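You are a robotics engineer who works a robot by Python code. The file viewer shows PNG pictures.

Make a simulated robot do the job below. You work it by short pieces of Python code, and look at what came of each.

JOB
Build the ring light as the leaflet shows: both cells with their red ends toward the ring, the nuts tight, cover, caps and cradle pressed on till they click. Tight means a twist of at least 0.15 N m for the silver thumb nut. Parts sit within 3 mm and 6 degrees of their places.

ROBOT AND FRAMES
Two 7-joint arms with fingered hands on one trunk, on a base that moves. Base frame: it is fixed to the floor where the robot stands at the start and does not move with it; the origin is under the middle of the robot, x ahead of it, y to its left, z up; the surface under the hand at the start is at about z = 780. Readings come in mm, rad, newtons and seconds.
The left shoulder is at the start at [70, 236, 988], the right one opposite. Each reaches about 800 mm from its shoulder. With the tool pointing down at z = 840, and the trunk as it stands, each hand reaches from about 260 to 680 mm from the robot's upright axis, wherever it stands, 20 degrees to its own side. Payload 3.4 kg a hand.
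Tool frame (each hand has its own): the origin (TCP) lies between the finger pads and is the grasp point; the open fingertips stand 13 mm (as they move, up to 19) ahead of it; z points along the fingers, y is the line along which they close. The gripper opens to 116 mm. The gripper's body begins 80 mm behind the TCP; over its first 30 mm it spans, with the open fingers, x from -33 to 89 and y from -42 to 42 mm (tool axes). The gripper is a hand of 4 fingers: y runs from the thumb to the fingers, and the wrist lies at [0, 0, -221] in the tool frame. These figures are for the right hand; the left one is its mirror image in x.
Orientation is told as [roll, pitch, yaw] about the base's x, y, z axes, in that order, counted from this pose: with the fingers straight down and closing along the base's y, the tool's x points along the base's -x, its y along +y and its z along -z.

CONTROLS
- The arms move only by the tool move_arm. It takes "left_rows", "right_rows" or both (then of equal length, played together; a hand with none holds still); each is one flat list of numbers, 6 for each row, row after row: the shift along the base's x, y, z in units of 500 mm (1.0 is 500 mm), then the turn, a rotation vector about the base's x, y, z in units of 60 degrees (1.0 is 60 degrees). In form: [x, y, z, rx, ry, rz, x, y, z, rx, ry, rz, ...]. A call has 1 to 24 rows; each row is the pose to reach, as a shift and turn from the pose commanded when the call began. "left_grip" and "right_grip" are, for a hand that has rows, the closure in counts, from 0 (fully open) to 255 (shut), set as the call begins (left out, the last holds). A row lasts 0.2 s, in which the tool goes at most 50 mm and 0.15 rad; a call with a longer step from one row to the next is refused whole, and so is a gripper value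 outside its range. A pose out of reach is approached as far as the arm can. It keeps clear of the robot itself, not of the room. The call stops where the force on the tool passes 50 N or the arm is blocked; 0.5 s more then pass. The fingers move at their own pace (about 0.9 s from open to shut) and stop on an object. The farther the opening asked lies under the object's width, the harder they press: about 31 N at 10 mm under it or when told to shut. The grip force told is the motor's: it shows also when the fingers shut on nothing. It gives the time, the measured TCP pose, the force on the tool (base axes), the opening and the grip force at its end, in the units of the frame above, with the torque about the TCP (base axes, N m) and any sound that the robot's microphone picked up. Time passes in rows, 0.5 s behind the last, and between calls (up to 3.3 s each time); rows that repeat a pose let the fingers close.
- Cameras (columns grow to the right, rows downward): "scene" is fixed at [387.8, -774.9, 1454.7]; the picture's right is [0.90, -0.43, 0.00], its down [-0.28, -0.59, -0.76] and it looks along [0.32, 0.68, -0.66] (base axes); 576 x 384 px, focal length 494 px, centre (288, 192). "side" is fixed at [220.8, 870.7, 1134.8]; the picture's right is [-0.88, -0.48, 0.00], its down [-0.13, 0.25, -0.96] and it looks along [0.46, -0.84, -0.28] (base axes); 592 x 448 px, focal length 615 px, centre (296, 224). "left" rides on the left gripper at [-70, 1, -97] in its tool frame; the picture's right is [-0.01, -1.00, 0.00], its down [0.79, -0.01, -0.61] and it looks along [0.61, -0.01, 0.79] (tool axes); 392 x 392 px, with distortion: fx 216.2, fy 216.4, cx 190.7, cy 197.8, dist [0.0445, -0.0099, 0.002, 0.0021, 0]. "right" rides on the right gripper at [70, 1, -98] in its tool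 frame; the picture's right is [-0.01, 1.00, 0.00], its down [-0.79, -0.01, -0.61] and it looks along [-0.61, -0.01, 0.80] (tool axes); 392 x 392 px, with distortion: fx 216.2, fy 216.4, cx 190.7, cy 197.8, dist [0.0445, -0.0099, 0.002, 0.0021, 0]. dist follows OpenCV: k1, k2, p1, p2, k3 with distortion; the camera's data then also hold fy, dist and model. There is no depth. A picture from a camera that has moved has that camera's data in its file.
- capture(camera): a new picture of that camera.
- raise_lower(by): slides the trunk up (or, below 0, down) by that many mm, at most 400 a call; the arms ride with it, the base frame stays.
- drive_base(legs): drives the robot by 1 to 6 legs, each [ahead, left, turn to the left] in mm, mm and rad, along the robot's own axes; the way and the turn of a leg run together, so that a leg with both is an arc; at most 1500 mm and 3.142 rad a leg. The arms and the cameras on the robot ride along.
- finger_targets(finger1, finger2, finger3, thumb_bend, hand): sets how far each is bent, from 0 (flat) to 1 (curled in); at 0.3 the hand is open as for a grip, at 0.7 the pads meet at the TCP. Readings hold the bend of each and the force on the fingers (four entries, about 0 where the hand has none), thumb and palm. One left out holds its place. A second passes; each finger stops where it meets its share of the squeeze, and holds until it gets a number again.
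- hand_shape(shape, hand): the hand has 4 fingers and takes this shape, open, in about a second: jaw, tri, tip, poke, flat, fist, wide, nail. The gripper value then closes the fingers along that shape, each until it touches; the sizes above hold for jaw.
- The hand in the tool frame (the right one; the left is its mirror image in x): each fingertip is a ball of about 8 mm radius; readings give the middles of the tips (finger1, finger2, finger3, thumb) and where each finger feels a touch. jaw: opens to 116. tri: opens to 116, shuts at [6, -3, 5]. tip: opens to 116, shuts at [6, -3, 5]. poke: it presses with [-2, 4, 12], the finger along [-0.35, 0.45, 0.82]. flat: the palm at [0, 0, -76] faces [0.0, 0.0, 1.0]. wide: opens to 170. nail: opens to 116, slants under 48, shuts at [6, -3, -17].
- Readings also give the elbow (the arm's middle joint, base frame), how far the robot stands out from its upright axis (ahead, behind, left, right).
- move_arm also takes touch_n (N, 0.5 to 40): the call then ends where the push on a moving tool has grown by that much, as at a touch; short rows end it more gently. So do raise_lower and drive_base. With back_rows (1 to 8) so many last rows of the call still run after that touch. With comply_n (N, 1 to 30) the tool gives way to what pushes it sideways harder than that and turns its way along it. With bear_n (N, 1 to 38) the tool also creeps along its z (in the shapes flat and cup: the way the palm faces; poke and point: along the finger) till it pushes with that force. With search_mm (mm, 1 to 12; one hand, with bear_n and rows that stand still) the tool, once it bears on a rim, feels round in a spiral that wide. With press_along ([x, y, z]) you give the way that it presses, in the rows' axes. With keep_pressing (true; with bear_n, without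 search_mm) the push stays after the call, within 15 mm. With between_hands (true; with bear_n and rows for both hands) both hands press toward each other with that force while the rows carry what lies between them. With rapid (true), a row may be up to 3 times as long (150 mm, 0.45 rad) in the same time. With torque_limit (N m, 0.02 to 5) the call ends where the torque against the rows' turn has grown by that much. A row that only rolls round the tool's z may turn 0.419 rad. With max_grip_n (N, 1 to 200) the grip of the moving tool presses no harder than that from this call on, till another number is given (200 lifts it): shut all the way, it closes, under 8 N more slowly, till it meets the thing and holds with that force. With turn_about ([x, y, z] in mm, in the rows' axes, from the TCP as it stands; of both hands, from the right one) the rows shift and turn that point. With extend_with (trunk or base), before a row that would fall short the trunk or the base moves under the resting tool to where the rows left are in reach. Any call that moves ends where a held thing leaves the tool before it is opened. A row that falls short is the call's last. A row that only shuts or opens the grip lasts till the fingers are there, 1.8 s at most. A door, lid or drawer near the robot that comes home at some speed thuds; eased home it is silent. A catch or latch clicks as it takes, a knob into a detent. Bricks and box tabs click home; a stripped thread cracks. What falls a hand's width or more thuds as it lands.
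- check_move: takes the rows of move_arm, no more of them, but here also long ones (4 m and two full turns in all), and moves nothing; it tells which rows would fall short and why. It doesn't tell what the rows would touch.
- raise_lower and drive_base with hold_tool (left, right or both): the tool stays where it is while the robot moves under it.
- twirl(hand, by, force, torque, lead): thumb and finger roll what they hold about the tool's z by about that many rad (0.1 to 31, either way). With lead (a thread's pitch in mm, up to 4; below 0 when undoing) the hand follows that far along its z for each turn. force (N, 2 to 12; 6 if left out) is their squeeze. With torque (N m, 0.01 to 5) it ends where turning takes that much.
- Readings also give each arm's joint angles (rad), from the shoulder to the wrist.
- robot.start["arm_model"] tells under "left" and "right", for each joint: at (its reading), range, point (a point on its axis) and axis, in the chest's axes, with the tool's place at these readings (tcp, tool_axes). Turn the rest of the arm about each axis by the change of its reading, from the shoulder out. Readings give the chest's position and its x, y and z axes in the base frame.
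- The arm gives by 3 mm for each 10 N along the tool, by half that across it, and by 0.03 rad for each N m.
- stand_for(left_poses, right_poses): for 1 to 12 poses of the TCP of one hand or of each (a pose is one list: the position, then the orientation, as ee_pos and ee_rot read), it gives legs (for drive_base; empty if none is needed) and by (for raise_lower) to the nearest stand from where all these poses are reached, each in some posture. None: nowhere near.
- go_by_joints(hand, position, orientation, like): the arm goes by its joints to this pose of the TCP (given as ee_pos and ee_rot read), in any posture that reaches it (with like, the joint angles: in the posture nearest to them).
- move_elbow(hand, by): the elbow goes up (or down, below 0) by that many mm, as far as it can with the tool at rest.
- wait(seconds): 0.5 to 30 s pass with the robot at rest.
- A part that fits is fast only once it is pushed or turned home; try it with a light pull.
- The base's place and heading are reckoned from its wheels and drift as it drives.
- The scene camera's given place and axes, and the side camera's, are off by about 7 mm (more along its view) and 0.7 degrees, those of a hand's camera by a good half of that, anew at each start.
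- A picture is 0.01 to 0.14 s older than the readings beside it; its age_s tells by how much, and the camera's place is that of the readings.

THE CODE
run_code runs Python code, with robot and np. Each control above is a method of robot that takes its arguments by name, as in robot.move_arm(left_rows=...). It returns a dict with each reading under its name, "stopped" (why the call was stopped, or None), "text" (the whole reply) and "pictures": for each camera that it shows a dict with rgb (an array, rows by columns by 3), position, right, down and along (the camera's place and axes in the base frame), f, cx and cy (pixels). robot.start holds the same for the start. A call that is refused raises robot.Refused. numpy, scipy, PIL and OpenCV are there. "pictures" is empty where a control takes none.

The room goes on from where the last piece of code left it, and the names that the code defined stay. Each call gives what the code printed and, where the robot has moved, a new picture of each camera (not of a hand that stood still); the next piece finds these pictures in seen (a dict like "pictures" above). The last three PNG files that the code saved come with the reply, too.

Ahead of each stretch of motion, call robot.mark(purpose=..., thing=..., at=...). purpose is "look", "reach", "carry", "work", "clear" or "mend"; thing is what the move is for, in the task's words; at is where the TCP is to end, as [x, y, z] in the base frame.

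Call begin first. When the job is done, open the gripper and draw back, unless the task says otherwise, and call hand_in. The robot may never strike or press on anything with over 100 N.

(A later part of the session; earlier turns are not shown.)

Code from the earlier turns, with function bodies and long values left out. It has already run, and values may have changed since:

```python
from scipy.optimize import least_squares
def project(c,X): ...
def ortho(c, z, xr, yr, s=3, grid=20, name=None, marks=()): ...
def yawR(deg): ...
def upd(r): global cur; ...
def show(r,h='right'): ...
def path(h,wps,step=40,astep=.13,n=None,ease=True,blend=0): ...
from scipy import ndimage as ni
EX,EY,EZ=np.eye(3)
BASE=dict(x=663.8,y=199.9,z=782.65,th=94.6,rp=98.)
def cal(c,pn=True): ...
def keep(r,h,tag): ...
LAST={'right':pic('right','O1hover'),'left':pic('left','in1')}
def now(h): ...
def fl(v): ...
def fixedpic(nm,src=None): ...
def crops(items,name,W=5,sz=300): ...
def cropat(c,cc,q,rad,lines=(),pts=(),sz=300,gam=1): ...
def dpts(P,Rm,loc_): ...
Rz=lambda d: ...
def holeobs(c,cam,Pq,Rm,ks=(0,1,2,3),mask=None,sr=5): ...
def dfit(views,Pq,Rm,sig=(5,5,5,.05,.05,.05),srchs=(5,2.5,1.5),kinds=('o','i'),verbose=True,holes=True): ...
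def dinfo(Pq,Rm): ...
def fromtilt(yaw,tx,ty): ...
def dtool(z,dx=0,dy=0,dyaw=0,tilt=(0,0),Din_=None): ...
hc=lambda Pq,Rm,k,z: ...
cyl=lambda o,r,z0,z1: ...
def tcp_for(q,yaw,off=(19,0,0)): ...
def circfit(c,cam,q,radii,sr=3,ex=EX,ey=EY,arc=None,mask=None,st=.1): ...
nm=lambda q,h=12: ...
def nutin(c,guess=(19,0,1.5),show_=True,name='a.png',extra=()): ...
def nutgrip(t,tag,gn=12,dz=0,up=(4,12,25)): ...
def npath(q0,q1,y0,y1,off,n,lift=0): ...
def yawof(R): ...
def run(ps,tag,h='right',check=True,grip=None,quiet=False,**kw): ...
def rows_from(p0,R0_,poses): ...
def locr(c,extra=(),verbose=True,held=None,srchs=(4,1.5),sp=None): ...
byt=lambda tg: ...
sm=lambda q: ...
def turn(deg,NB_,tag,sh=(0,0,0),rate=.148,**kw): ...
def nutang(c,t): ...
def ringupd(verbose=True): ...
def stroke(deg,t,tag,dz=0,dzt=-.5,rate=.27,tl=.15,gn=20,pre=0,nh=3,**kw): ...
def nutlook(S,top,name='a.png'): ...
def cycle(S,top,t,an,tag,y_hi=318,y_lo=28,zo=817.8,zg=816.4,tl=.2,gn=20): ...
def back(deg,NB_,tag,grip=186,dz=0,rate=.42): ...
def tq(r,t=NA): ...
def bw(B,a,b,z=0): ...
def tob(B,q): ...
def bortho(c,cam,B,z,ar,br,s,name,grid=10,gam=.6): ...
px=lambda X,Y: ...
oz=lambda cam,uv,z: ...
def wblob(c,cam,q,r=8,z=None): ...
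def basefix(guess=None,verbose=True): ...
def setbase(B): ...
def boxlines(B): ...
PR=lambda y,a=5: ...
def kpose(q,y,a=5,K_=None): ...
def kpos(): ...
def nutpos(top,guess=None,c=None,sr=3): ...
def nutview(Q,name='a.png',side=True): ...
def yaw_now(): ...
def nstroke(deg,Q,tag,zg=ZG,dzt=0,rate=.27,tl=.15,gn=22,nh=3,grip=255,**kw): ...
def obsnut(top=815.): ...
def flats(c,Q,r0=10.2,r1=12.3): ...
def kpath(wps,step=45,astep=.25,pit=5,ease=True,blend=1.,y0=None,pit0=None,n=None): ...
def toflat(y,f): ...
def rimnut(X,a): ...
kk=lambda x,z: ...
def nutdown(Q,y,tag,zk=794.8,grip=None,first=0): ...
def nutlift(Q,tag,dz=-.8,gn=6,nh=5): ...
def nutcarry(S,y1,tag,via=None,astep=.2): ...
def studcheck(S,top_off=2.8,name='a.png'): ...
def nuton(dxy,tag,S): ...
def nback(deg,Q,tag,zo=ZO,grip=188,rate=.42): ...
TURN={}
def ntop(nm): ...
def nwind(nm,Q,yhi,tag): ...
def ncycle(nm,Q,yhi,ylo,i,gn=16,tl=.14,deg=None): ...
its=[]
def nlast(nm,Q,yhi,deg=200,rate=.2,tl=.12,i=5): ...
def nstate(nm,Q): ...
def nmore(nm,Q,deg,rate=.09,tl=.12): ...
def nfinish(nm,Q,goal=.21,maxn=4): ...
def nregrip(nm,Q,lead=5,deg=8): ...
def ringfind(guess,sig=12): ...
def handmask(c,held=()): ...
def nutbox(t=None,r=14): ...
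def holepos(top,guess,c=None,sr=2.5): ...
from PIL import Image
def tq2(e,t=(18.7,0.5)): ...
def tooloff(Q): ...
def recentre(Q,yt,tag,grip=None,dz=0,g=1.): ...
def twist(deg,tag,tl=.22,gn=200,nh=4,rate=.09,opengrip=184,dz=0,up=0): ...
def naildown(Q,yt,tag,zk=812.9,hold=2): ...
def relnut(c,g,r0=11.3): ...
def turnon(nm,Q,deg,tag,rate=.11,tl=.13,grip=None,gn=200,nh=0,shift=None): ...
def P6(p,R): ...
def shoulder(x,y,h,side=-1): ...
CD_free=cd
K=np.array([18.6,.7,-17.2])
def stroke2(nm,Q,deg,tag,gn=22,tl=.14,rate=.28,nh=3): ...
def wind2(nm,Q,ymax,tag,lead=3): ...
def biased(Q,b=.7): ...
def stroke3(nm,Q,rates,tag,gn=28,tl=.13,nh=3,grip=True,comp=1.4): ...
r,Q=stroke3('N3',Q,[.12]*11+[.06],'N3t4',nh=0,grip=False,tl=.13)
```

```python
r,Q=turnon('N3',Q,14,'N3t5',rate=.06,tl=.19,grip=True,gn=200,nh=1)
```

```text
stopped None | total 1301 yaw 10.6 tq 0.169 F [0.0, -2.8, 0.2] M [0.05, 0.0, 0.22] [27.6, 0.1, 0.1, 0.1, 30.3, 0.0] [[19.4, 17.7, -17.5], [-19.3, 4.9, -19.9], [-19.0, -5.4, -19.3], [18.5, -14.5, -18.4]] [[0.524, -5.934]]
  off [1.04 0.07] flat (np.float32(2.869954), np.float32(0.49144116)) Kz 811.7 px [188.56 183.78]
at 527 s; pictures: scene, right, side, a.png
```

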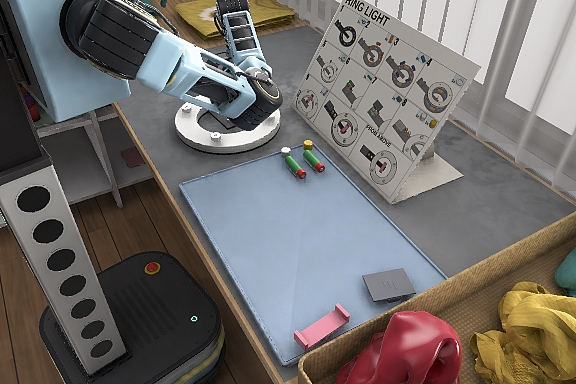

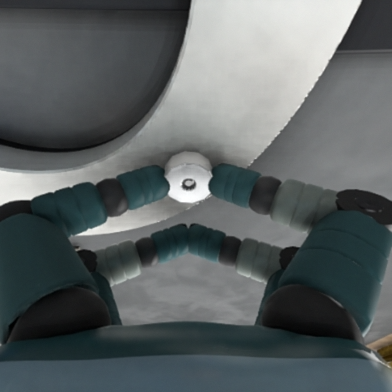

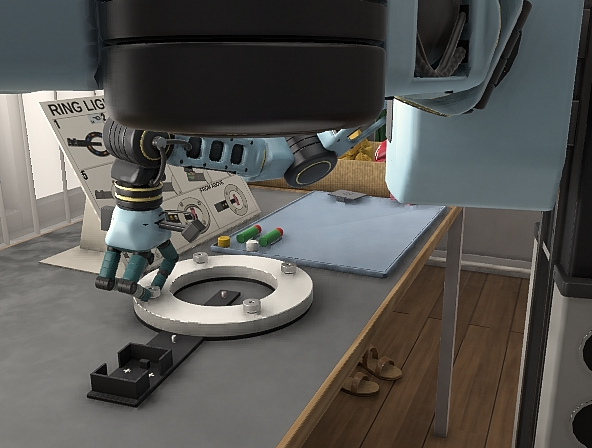

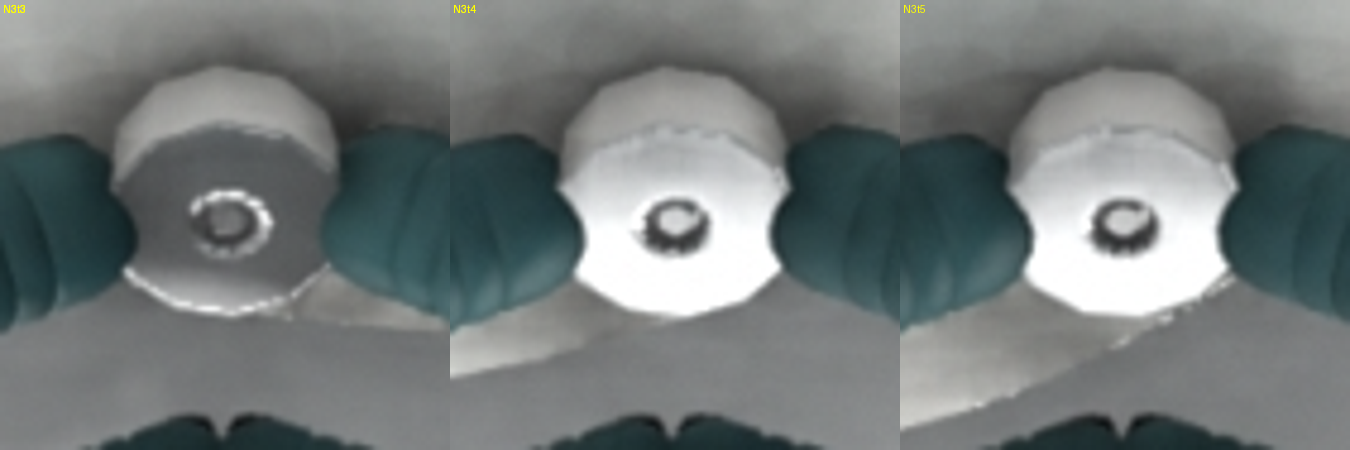

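```python
r,Q=turnon('N3',Q,10,'N3t6',rate=.06,tl=.13)
```

```text
stopped None | total 1311 yaw 0.2 tq 0.090 F [2.9, -1.2, 0.3] M [0.04, 0.09, 0.11] [25.1, 0.0, 0.1, 0.0, 27.6, 0.0] [[19.4, 17.7, -17.5], [-19.3, 4.9, -19.9], [-19.0, -5.4, -19.3], [18.5, -14.5, -18.4]] [[0.349, -6.109]]
  off [2.63 0.08] flat (np.float32(-3.1673853), np.float32(0.459722)) Kz 812.1 px [188.47 180.45]
at 528 s; pictures: scene, right, side, a.png
```

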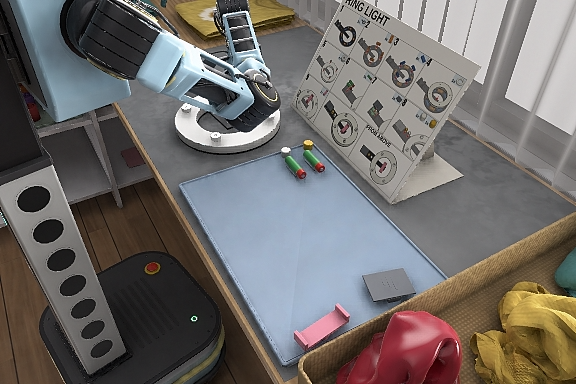

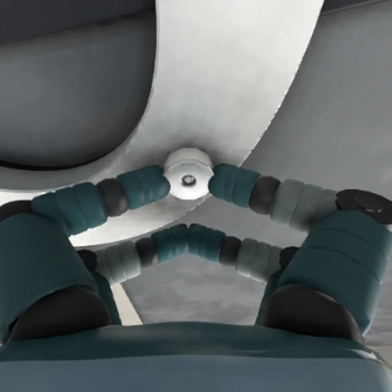

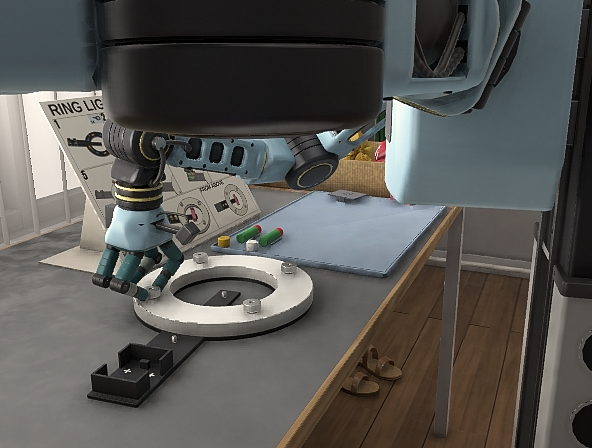

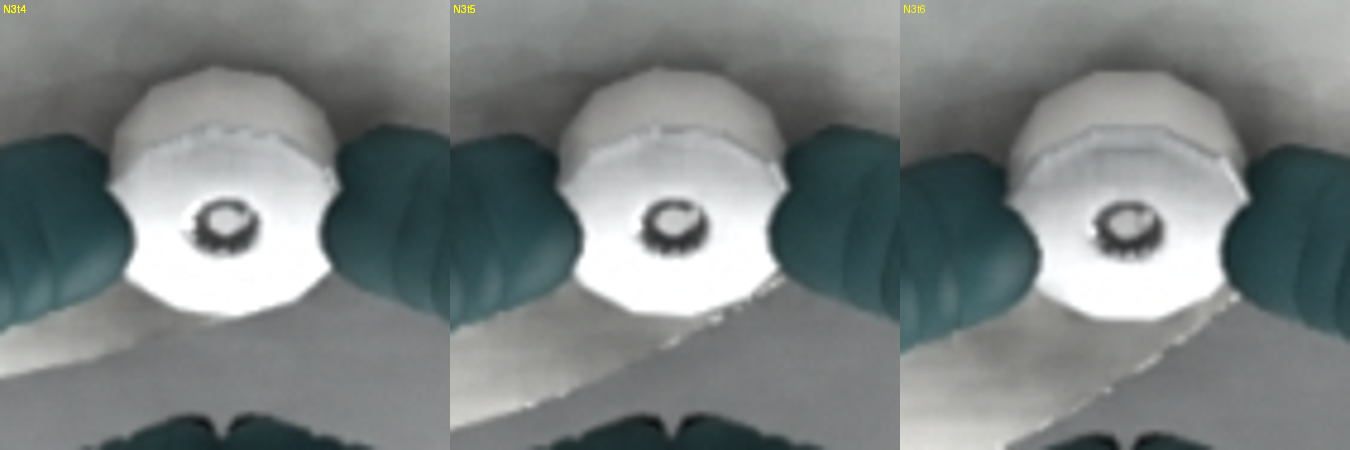

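```python
robot.mark(purpose='work',thing='silver thumb nut',at=fl(kpose(np.r_[Q[:2],812.4],3)[0]))
Q=recentre(Q,3.2,'N3v0',grip=184,dz=.4,g=.85);c=LAST['right'];print(project(cal(c),Q))
a=np.asarray(byt('N2v2')['rgb']);b=np.asarray(c['rgb'])
Image.fromarray(np.hstack([a[140:230,130:250],b[140:230,130:250]])).resize((1680,630),Image.BICUBIC).save('a.png')
```

```text
few edges 5
off tool [-1.33  0.4 ] flat -1.6 yaw 2.8 Kz 813.4 [0.1, 0.8, 0.2] 32.2
[189.37 185.6 ]
at 530 s; pictures: scene, right, side, a.png
```

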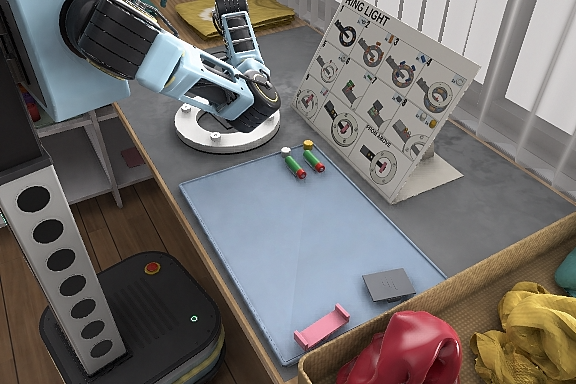

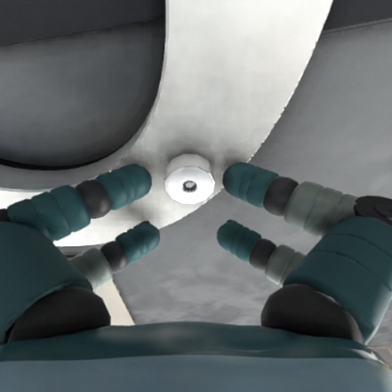

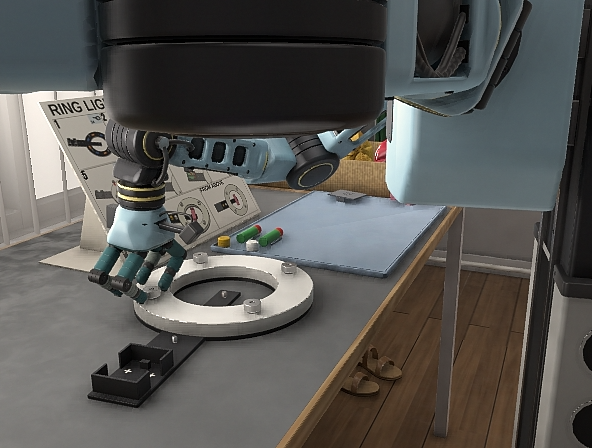

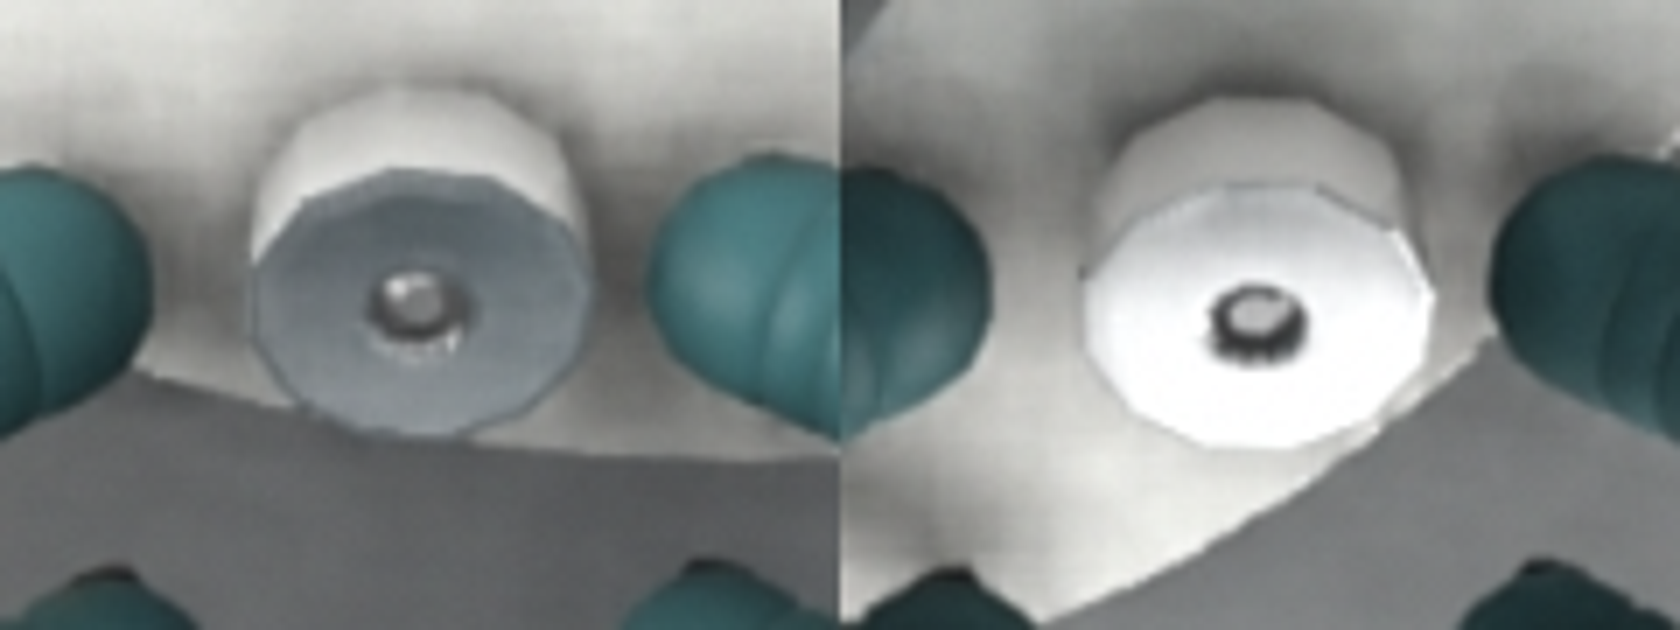

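```python
r=twist(13,'N3v1',tl=.24);cA=LAST['right'];T_=tq(r,K)
if T_>.205:
    r2=upd(robot.move_arm(right_rows=[0.]*6,right_grip=184));keep(r2,'right','N3v2');show(r2)
for c in(cA,LAST['right']):
    Qn=nutpos(815.1,Q,c=c);print(Qn,flats(c,Qn),project(cal(c),Qn));its.append((cropat(c,cal(c),Qn,18,[],sz=450),c['tag']))
Q=Qn;print(tooloff(Q),kpos());crops(its[-2:],'a.png',2,450)
```

```text
stopped None | turned 12.7 tq 0.033 F [-0.1, 0.2, -0.4] M [0.03, -0.06, 0.03] [24.0, 0.0, 0.0, 0.0, 24.4, 0.1] [[19.7, 13.9, -19.4], [-18.8, 2.2, -17.9], [-18.7, -3.0, -17.4], [19.3, -13.7, -19.1]] [[19.1, 12.1, -19.4], None, None, [18.0, -10.4, -18.5]] []
[747.34 279.86 815.1 ] (np.float32(-2.193758), np.float32(0.59143704)) [188.27 186.5 ]
[747.34 279.86 815.1 ] (np.float32(-2.193758), np.float32(0.59143704)) [188.27 186.5 ]
[-0.74 -0.09] [746.62 280.07 811.64]
at 532 s; pictures: scene, right, side, a.png
```

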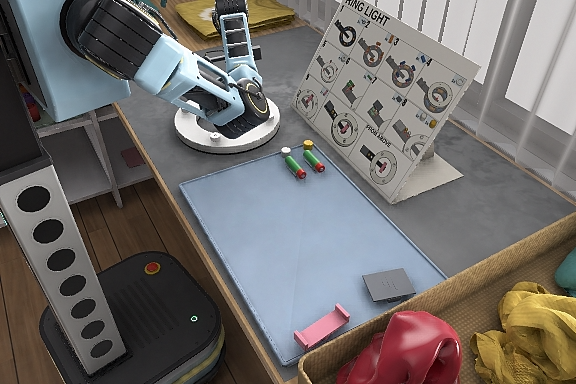

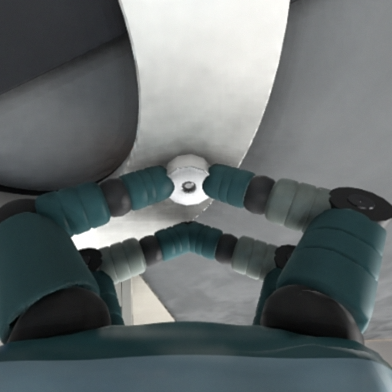

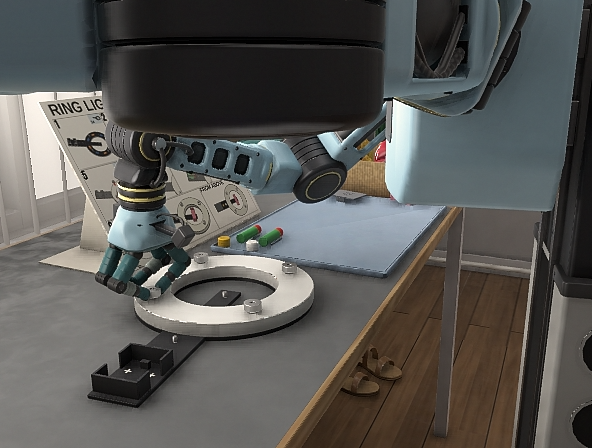

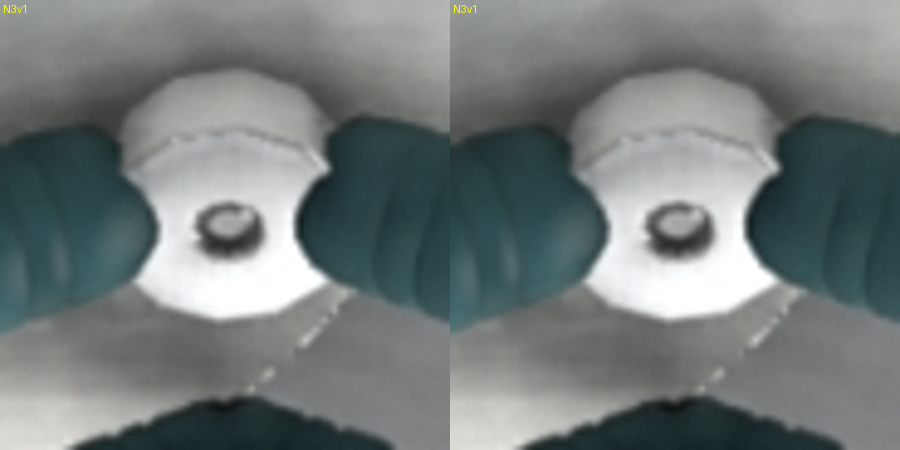

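```python
Q=recentre(biased(Q,.3),4.2,'N3v2',grip=186,dz=1.4,g=.8);c=LAST['right'];px=project(cal(c),Q);print(px)
if 181.3<px[1]<184.8:
    r=twist(14,'N3v3',tl=.24,dz=-.6);cA=LAST['right'];T_=tq(r,K)
    r2=upd(robot.move_arm(right_rows=[0.,0,.6/500,0,0,0],right_grip=184));keep(r2,'right','N3v4');show(r2)
    for c in(cA,LAST['right']):
        Qn=nutpos(815.1,Q,c=c);print(Qn,flats(c,Qn),project(cal(c),Qn));its.append((cropat(c,cal(c),Qn,18,[],sz=450),c['tag']))
    Q=Qn;print(tooloff(Q),kpos());crops(its[-2:],'a.png',2,450)
```

```text
off tool [0.27 0.49] flat -0.7 yaw 4.2 Kz 814.1 [0.3, -0.5, -0.3] 31.2
[189.48 181.32]
stopped None | turned 13.6 tq 0.215 F [3.4, -1.0, -0.9] M [0.06, 0.03, 0.22] [27.6, 0.0, 0.0, 0.0, 29.4, 0.0] [[18.7, 16.7, -18.9], [-18.8, 4.6, -19.7], [-19.2, -5.0, -19.5], [18.3, -15.2, -20.2]] [[19.2, 11.9, -19.6], None, None, [20.1, -10.2, -19.4]] []
t 538.0 stopped None | pos [765.6, 274.8, 798.9] rot [ 0.11 -5.04 -9.74] F [0.0, 0.9, 0.2] M [0.01, -0.01, 0.0] gap 31.7 grip 0.0
[747.51 279.81 815.1 ] (np.float32(-4.7579765), np.float32(0.3526042)) [188.88 180.  ]
[746.88 280.06 815.1 ] (np.float32(-4.324867), np.float32(0.21893229)) [188.12 179.17]
[ 1.95 -0.1 ] [748.82 279.83 813.53]
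at 538 s; pictures: scene, right, side, a.png
```

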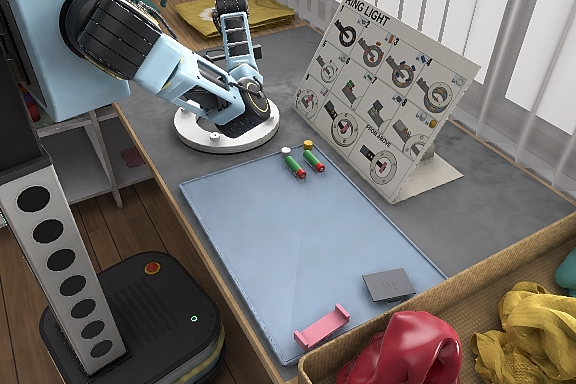

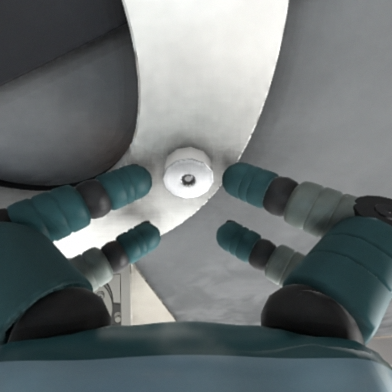

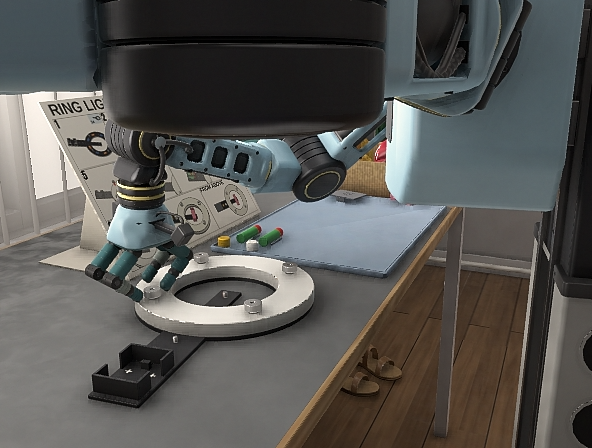

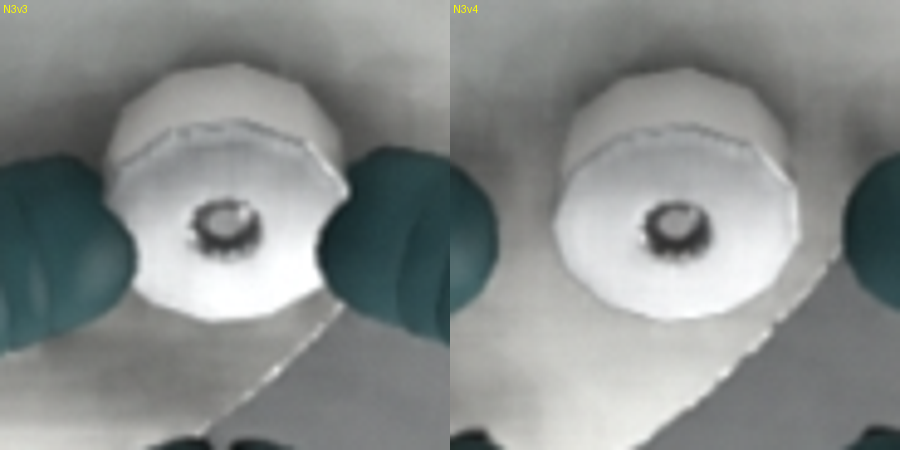

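```python
p,R=now('right');y0=yaw_now();k=kpos()
C1=np.array([752.,-43,798]);C2=np.array([798.,-43,798])
ps=path('right',[(p+EZ*40,PR(y0+6,4)),(np.array([750,170,868.]),PR(25,2)),(np.r_[C1[:2]+[0,20],872],PR(85,0)),(np.r_[C1[:2],866],PR(92,0))],step=36,astep=.15,blend=.7);print(len(ps))
robot.mark(purpose='reach',thing='cell',at=fl(C1+EZ*5))
r=run(ps,'C1a',rapid=True)
r=upd(robot.hand_shape(shape='jaw',hand='right'));c=keep(r,'right','C1b');show(r)
ortho(cal(c),798,(700,850),(-110,50),s=6,grid=10,name='a.png');None
```

```text
14
t 541.3 stopped None | pos [749.0, -44.0, 866.5] rot [ 0.11 -0.34 91.62] F [-0.1, -0.3, -0.3] M [0.01, 0.0, 0.0] gap 31.7 grip 0.0
{"right joints allow a turn about the tool's z of": [1.92, -4.014]}
t 542.2 stopped None | pos [749.0, -44.2, 866.8] rot [ 0.11 -0.23 91.56] F [1.0, 0.4, -0.2] M [0.01, 0.0, 0.0] gap 112.7 grip 0.0
at 542 s; pictures: scene, right, side, a.png
```

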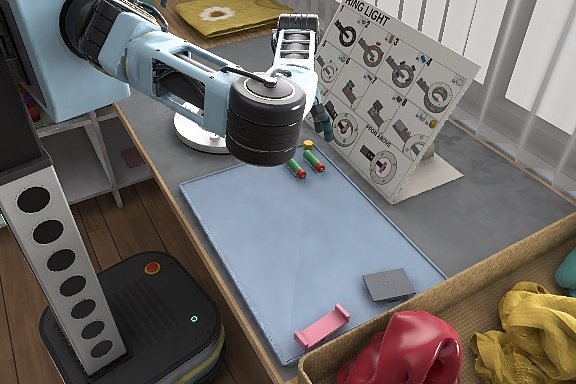

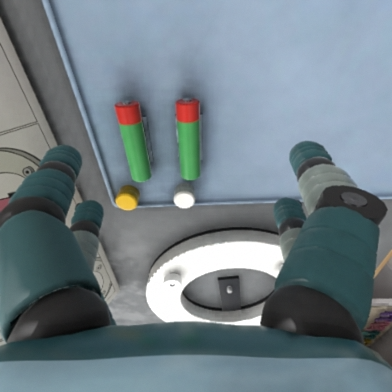

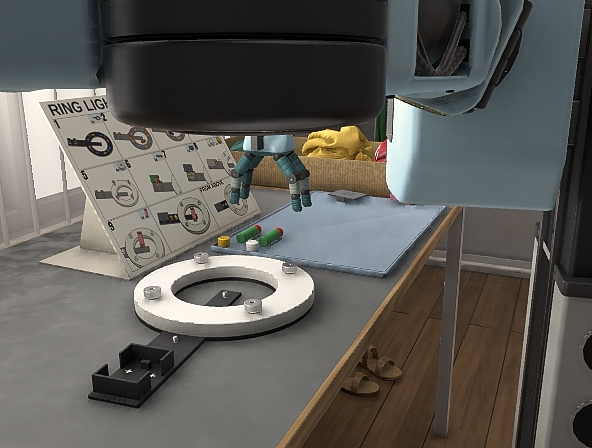

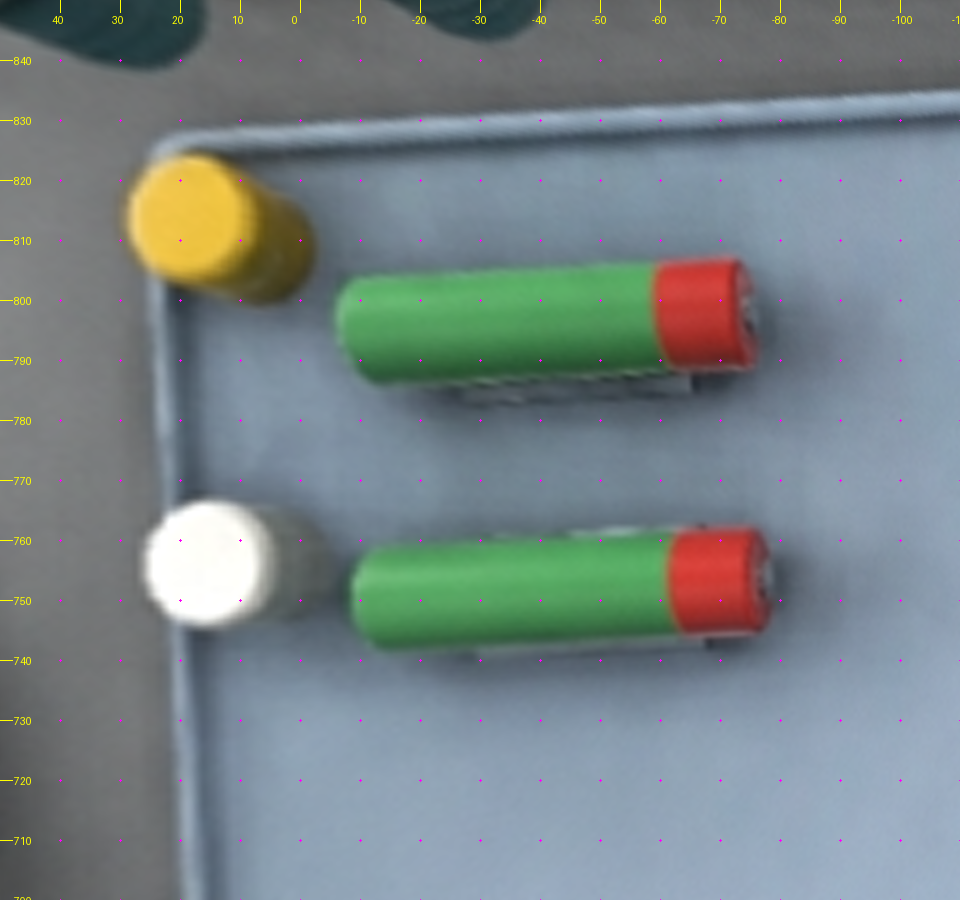

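```python
from scipy.spatial import ConvexHull
def cylpts(C,u,L=65,r=9,n=48):
    u=u/np.linalg.norm(u);a=np.cross(u,EZ);a/=np.linalg.norm(a);b=np.cross(a,u);t=np.linspace(0,2*np.pi,n,endpoint=False)[:,None]
    ring=r*(np.cos(t)*a+np.sin(t)*b);return C+u*L/2+ring,C-u*L/2+ring
def chroma(c):
    g=np.asarray(c['rgb']).astype(np.float32)+4;s=g.sum(2)
    return np.maximum((g[...,1]-np.maximum(g[...,0],g[...,2])),(g[...,0]-np.maximum(g[...,1],g[...,2])))
def silobs(c,cam,pts,sr=3,mask=None,step=1.5,img=None):
    uv=project(cam,pts);h=uv[ConvexHull(uv).vertices];h=np.vstack([h,h[:1]]);d=np.r_[0,np.cumsum(np.linalg.norm(np.diff(h,axis=0),axis=1))];s=np.arange(0,d[-1],step)
    q=np.stack([np.interp(s,d,h[:,k]) for k in(0,1)],1);t=np.roll(q,-1,0)-np.roll(q,1,0);n=np.stack([t[:,1],-t[:,0]],1);n/=np.linalg.norm(n,axis=1)[:,None]
    g=np.asarray(c['rgb']).astype(np.float32);ch=chroma(c) if img is None else img;out=[];ss=np.arange(-sr-1,sr+1.01,.25)
    for a,b in zip(q,n):
        p_=a+ss[:,None]*b
        if mask is not None and mask[np.clip(p_[:,1].astype(int),0,391),np.clip(p_[:,0].astype(int),0,391)].any():continue
        v=ni.map_coordinates(ch,[p_[:,1],p_[:,0]],order=1,mode='nearest');dv=-ni.gaussian_filter1d(v,2,order=1);j=4+dv[4:-4].argmax()
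        if j<=4 or j>=len(ss)-5 or dv[j]<1.2:continue
        out.append((a+b*(ss[j]+.125*(dv[j-1]-dv[j+1])/(dv[j-1]-2*dv[j]+dv[j+1])),b))
    return np.array(out)
def silres(ob,cam,pts):
    uv=project(cam,pts);return (uv@ob[:,1].T).max(0)-(ob[:,0]*ob[:,1]).sum(1)
udir=lambda yaw,el=0:np.array([np.cos(np.radians(yaw))*np.cos(np.radians(el)),np.sin(np.radians(yaw))*np.cos(np.radians(el)),np.sin(np.radians(el))])
def cellfit(views,x0,sig=(5,5,1,5,1),L=65,r=9,srs=(3,1.5),freeLR=False):
    x=np.r_[x0,L,r].astype(float);x00=x.copy();sg=np.r_[sig,(2,1) if freeLR else (.01,.01)]
    f=lambda x:np.vstack(cylpts(x[:3],udir(x[3],x[4]),x[5],x[6]))
    for sr in srs:
        obs=[silobs(c,cam,f(x),sr,m) for c,cam,m in views]
        s=least_squares(lambda x:np.concatenate([silres(o,v[1],f(x))/.5 for o,v in zip(obs,views) if len(o)]+[(x-x00)/sg]),x,loss='soft_l1');x=s.x
    print('cell',np.round(x,2),[(len(o),round(float(silres(o,v[1],f(x)).std()),2)) for o,v in zip(obs,views) if len(o)]);return x
def celllines(x):
    a,b=cylpts(x[:3],udir(x[3],x[4]),x[5],x[6]);return [np.vstack([a,a[:1]]),np.vstack([b,b[:1]]),np.array([a[0],b[0]]),np.array([a[24],b[24]])]
c=LAST['right'];cd=fixedpic('side');cs=fixedpic('scene')
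V=[(c,cal(c),handmask(c)),(cd,cal(cd),None),(cs,cal(cs),None)]
X1=cellfit(V[:1],[752,-43,797,92.8,0],sig=(5,5,.01,5,.01),freeLR=True);X2=cellfit(V[:1],[797,-41,797,92.8,0],sig=(5,5,.01,5,.01),freeLR=True)
X1=cellfit(V,X1[:5],sig=(5,5,3,5,.01),freeLR=True);X2=cellfit(V,X2[:5],sig=(5,5,3,5,.01),freeLR=True)
crops([(cropat(v[0],v[1],(X1[:3]+X2[:3])/2,55,celllines(X1)+celllines(X2),sz=600),'') for v in V],'a.png',3,600)
I=Image.new('RGB',(1600,800));I.paste(Image.fromarray(np.asarray(CD_free['rgb'])[150:260,90:260]).resize((1190,770),Image.BICUBIC),(0,0));I.save('b.png')
```

```text
cell [751.77 -43.68 797.    92.78   0.    60.23   8.48] [(119, 0.4)]
cell [796.35 -42.53 797.    92.57  -0.    62.87   8.39] [(120, 0.35)]
cell [751.79 -44.59 796.19  93.29   0.    62.98   8.51] [(121, 0.21), (43, 0.29), (35, 0.36)]
cell [796.6  -42.22 796.21  92.93   0.    62.94   8.51] [(125, 0.27), (44, 0.26), (44, 0.33)]
at 542 s; pictures: a.png, b.png
```

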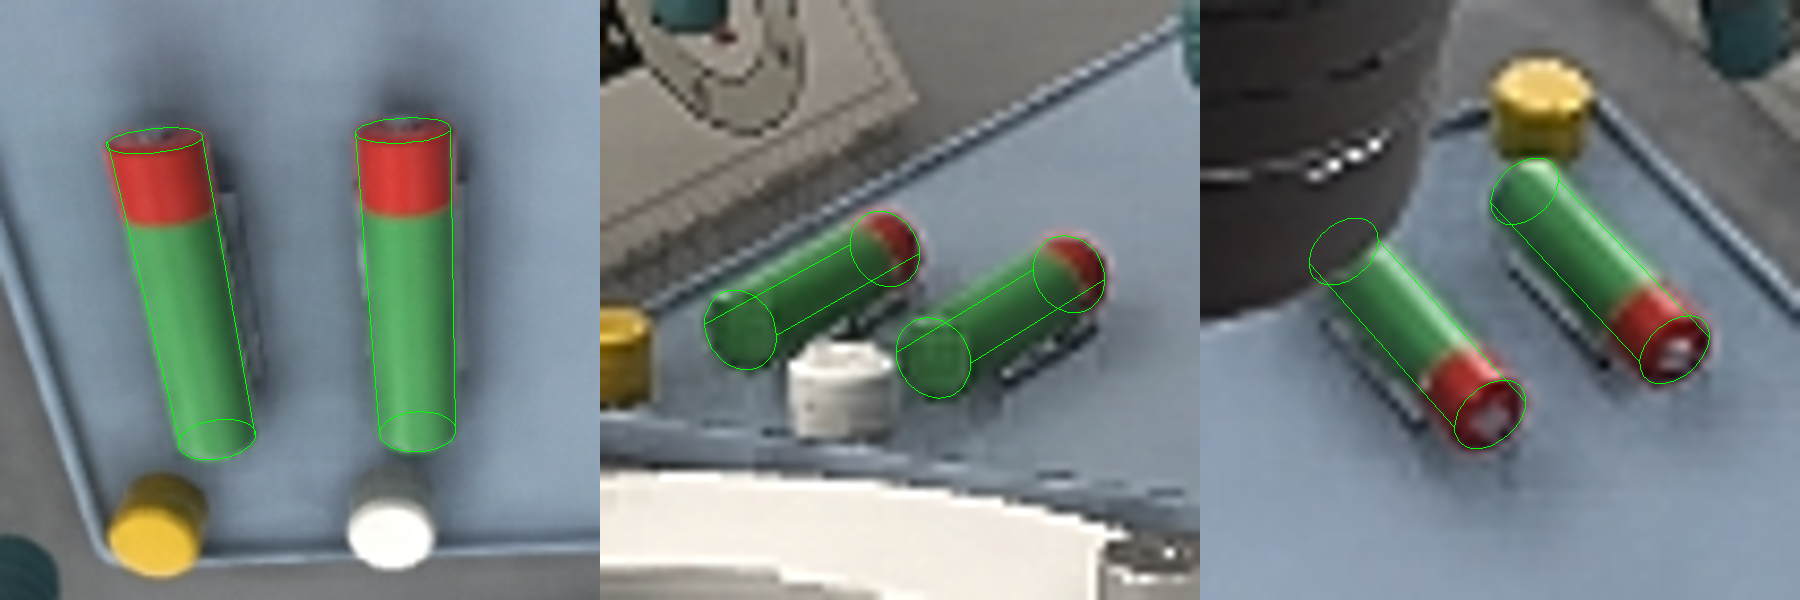

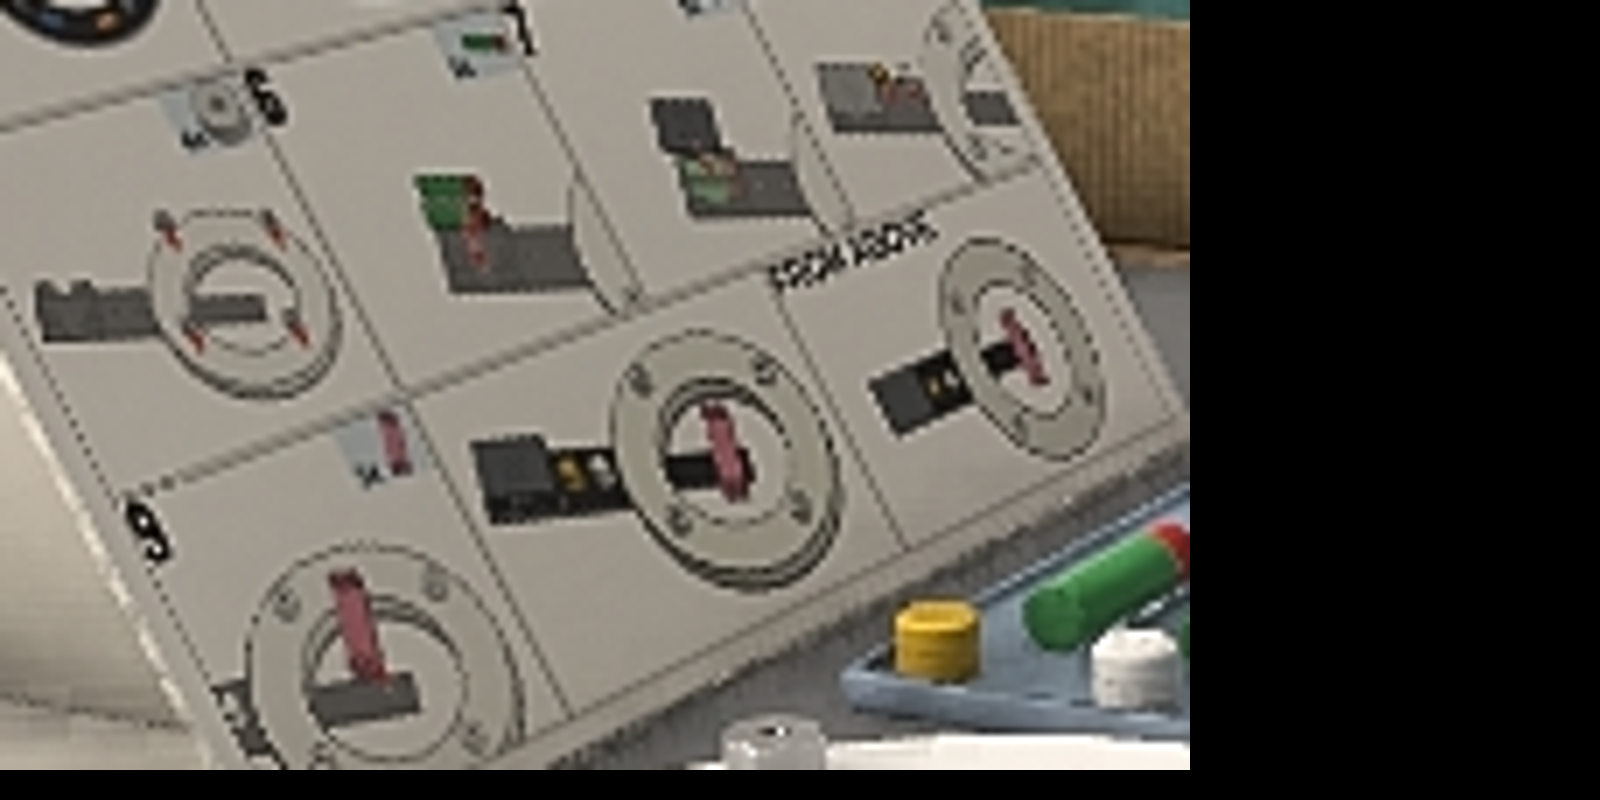

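```python
B=basefix();setbase(B);B=basefix();setbase(B)
p,R=now('right');Rg=yawR(93.1);G=np.r_[X1[0],X1[1]-.3,802.3]
ps=[(np.r_[p[:2]+(G[:2]-p[:2])*u,z],Rg) for u,z in((.3,862),(.7,852),(1,838),(1,824),(1,813),(1,806),(1,G[2]))]
r=run(ps,'C1d',grip=190);c=LAST['right']
X1b=cellfit([(c,cal(c),handmask(c))],X1[:5],sig=(5,5,.01,5,.01),L=63,r=8.55);p,R=now('right');print(p,R.T@(X1b[:3]-p),yaw_now())
cropat(c,cal(c),X1b[:3],45,celllines(X1b),sz=800).save('a.png')
```

```text
base 687.44 195.74 th 99.62 [-0.68 -0.84]
base 687.37 195.82 th 99.60 [ 0.06 -0.1 ]
t 544.1 stopped None | pos [748.0, -46.0, 804.5] rot [-0.34  0.   93.28] F [-0.2, -0.1, 0.3] M [-0.01, -0.03, -0.02] gap 29.6 grip 0.0
{"right joints allow a turn about the tool's z of": [1.92, -4.014]}
cell [752.15 -44.25 796.19  93.56   0.    63.     8.56] [(160, 0.49)]
[751.15 -44.43 804.03] [-0.12 -0.98  7.84] 93.30293023111359
at 544 s; pictures: scene, right, side, a.png
```

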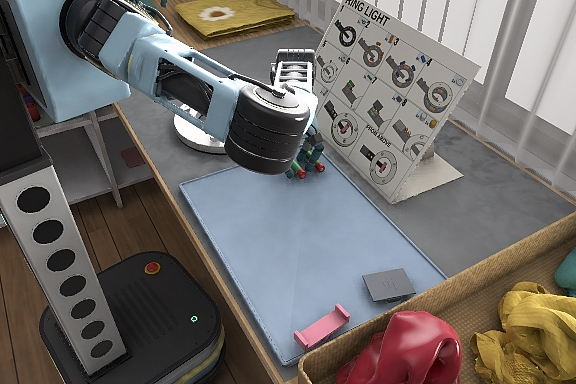

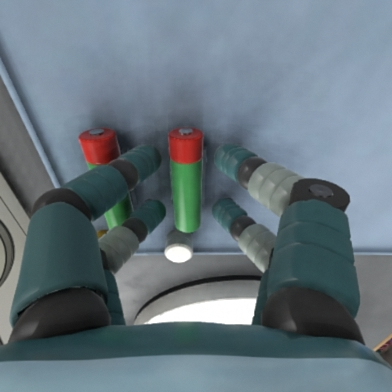

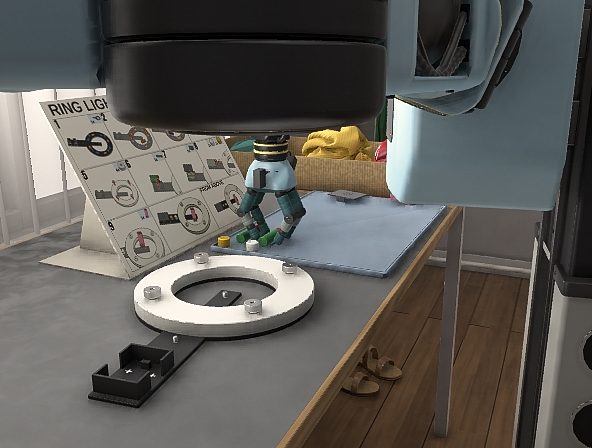

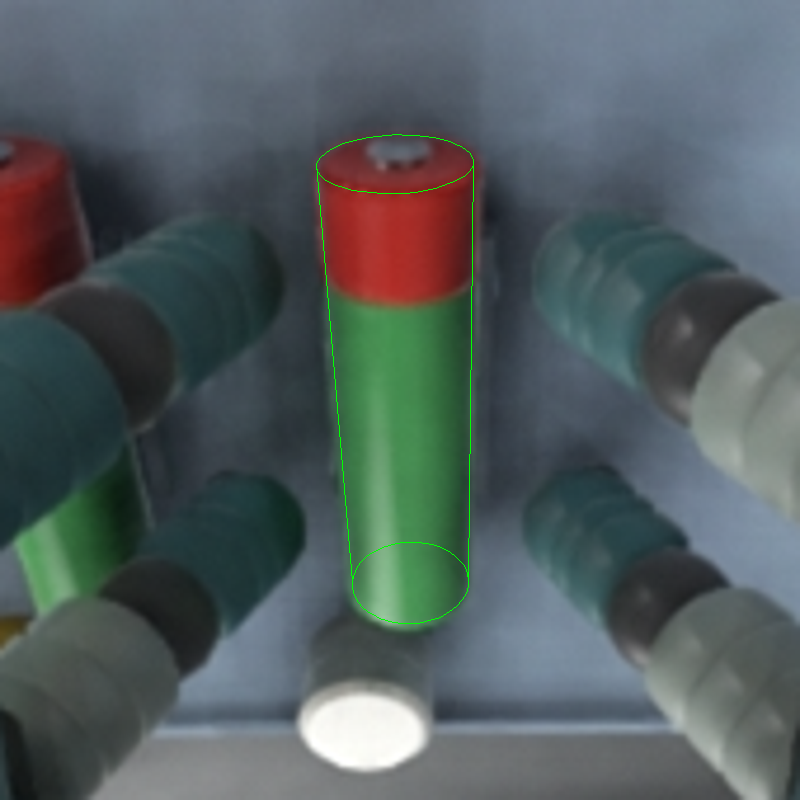

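```python
p,R=now('right');d=np.r_[(X1b[:2]-p[:2])*.9+R[:2,0]*.3-R[:2,1]*.3,-1.5]
ps=[(p+d,R)]*4+[(p+d+EZ*u,R) for u in(4,12,24)]
robot.mark(purpose='carry',thing='cell',at=fl(bw(BASE,232.2,-14.8,31)))
r=run(ps,'C1l',grip=255,max_grip_n=12);c=LAST['right'];print(r['right_finger forces'],r['right_fingertips'])
def heldcell():
    c=LAST['right'];p,R=now('right');x=cellfit([(c,cal(c),handmask(c))],np.r_[p+R@[0,0,6],yaw_now(),0],sig=(3,3,2,3,1),L=63.3,r=8.6)
    t=R.T@(x[:3]-p);u=R.T@udir(x[3],x[4]);print('cell in tool',t,u);cropat(c,cal(c),x[:3],45,celllines(x),sz=800).save('a.png');return t,u
tC,uC=heldcell()
```

```text
t 546.2 stopped None | pos [748.6, -45.9, 826.2] rot [-0.34  0.06 93.28] F [0.0, 0.3, -0.5] M [0.01, 0.05, 0.01] gap 13.6 grip 11.7
{'right_touch': [[18.3, 9.3, 3.8], [-18.2, 9.0, 3.5], [-19.1, -9.2, 4.7], [19.0, -8.1, 3.9]], "right joints allow a turn about the tool's z of": [1.92, -4.014]}
[10.9, 10.6, 10.2, 0.0, 11.3, 0.0] [[18.8, 15.5, 4.0], [-19.5, 13.5, 5.2], [-19.0, -13.3, 3.7], [18.5, -13.1, 3.5]]
cell [752.7  -43.11 819.89  92.62   1.6   63.3    8.6 ] [(80, 0.44)]
cell in tool [-0.87 -0.17  6.06] [-1.   -0.01 -0.03]
at 546 s; pictures: scene, right, side, a.png
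```

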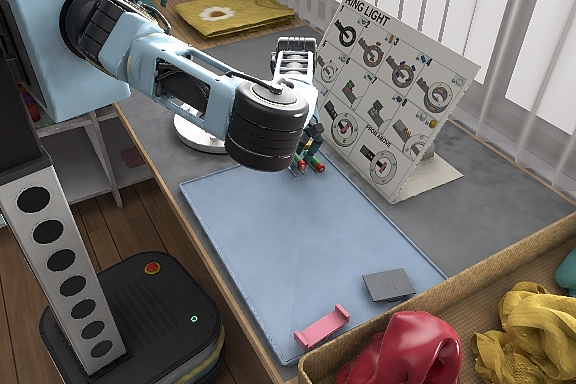

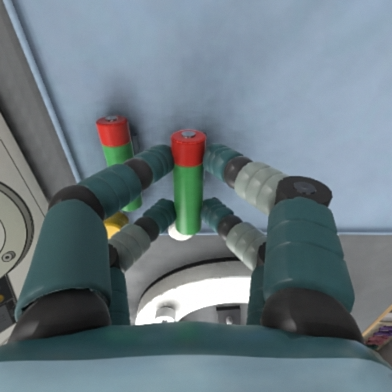

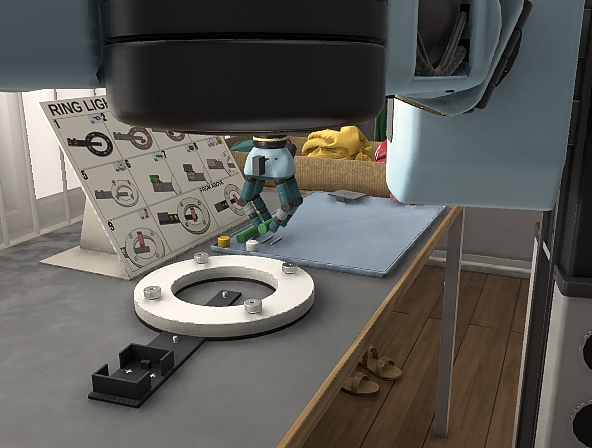

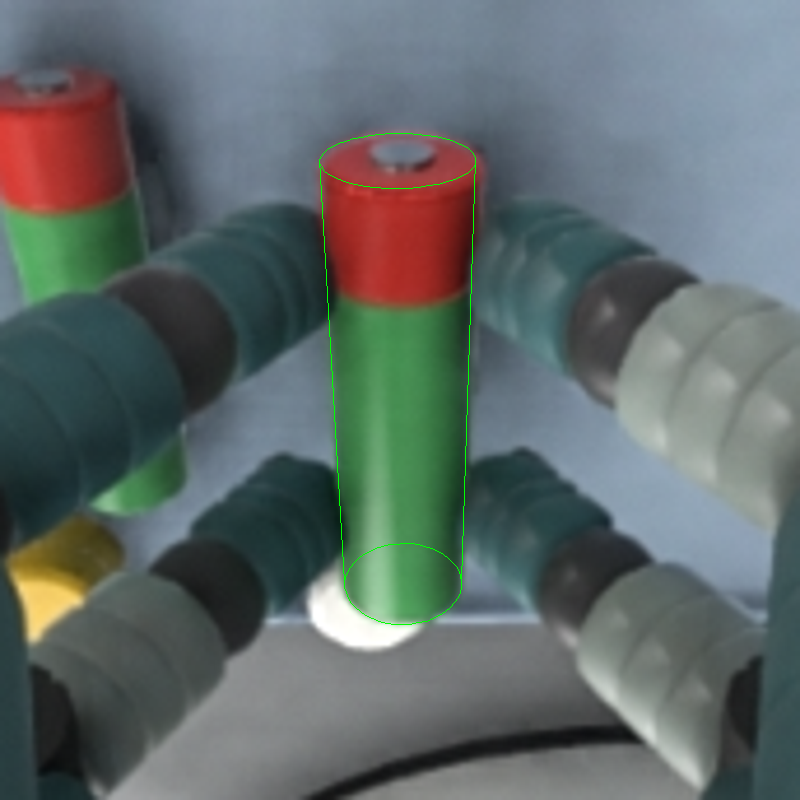

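```python
def bayline(B):
    L=[]
    for a0,a1,b0,b1,z in((196,268.3,-26.6,26.6,19),(198,266.3,-24.6,24.6,19),(198,266.3,-24.6,24.6,0)):
        L.append(bw(B,[a0,a1,a1,a0,a0],[b0,b0,b1,b1,b0],[z]*5))
    for b in(-14.8,14.8):L+=[bw(B,[219,225],[b,b],[0,0]),bw(B,[222,222],[b-3,b+3],[0,0])]
    return L
def cellgo(b,tag):
    p,R=now('right');Rt=yawR(BASE['th']);Tg=bw(BASE,232.2,b,0)-Rt@[tC[0]+.5,tC[1],0];Tg[2]=846
    ps=path('right',[(np.r_[p[:2]+[-3,25],858],None),(np.r_[Tg[:2]+[12,-60],862],Rt),(Tg,Rt)],step=44,astep=.13,blend=.7);print(len(ps))
    r=run(ps,tag);c=LAST['right'];cc=cal(c);print(r['right_finger forces'])
    cd=fixedpic('side');crops([(cropat(c,cc,bw(BASE,232,0,10),55,bayline(BASE),sz=800,gam=.5),'h'),(cropat(cd,cal(cd),bw(BASE,232,0,25),60,bayline(BASE),sz=800,gam=.6),'s')],'a.png',2,800);return r
r=cellgo(-14.8,'C1c')
```

```text
13
t 549.4 stopped None | pos [660.8, 424.4, 849.0] rot [ 0.06  0.06 99.58] F [-0.1, -0.1, -1.3] M [-0.01, 0.01, 0.0] gap 13.7 grip 11.7
{'right_touch': [[19.4, 10.2, 5.3], [-17.5, 9.2, 4.9], [-18.7, -9.1, 4.5], [19.3, -7.6, 4.2]], "right joints allow a turn about the tool's z of": [1.571, -4.538]}
[10.5, 10.5, 10.1, 0.1, 10.9, 0.1]
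at 549 s; pictures: scene, right, side, a.png
```

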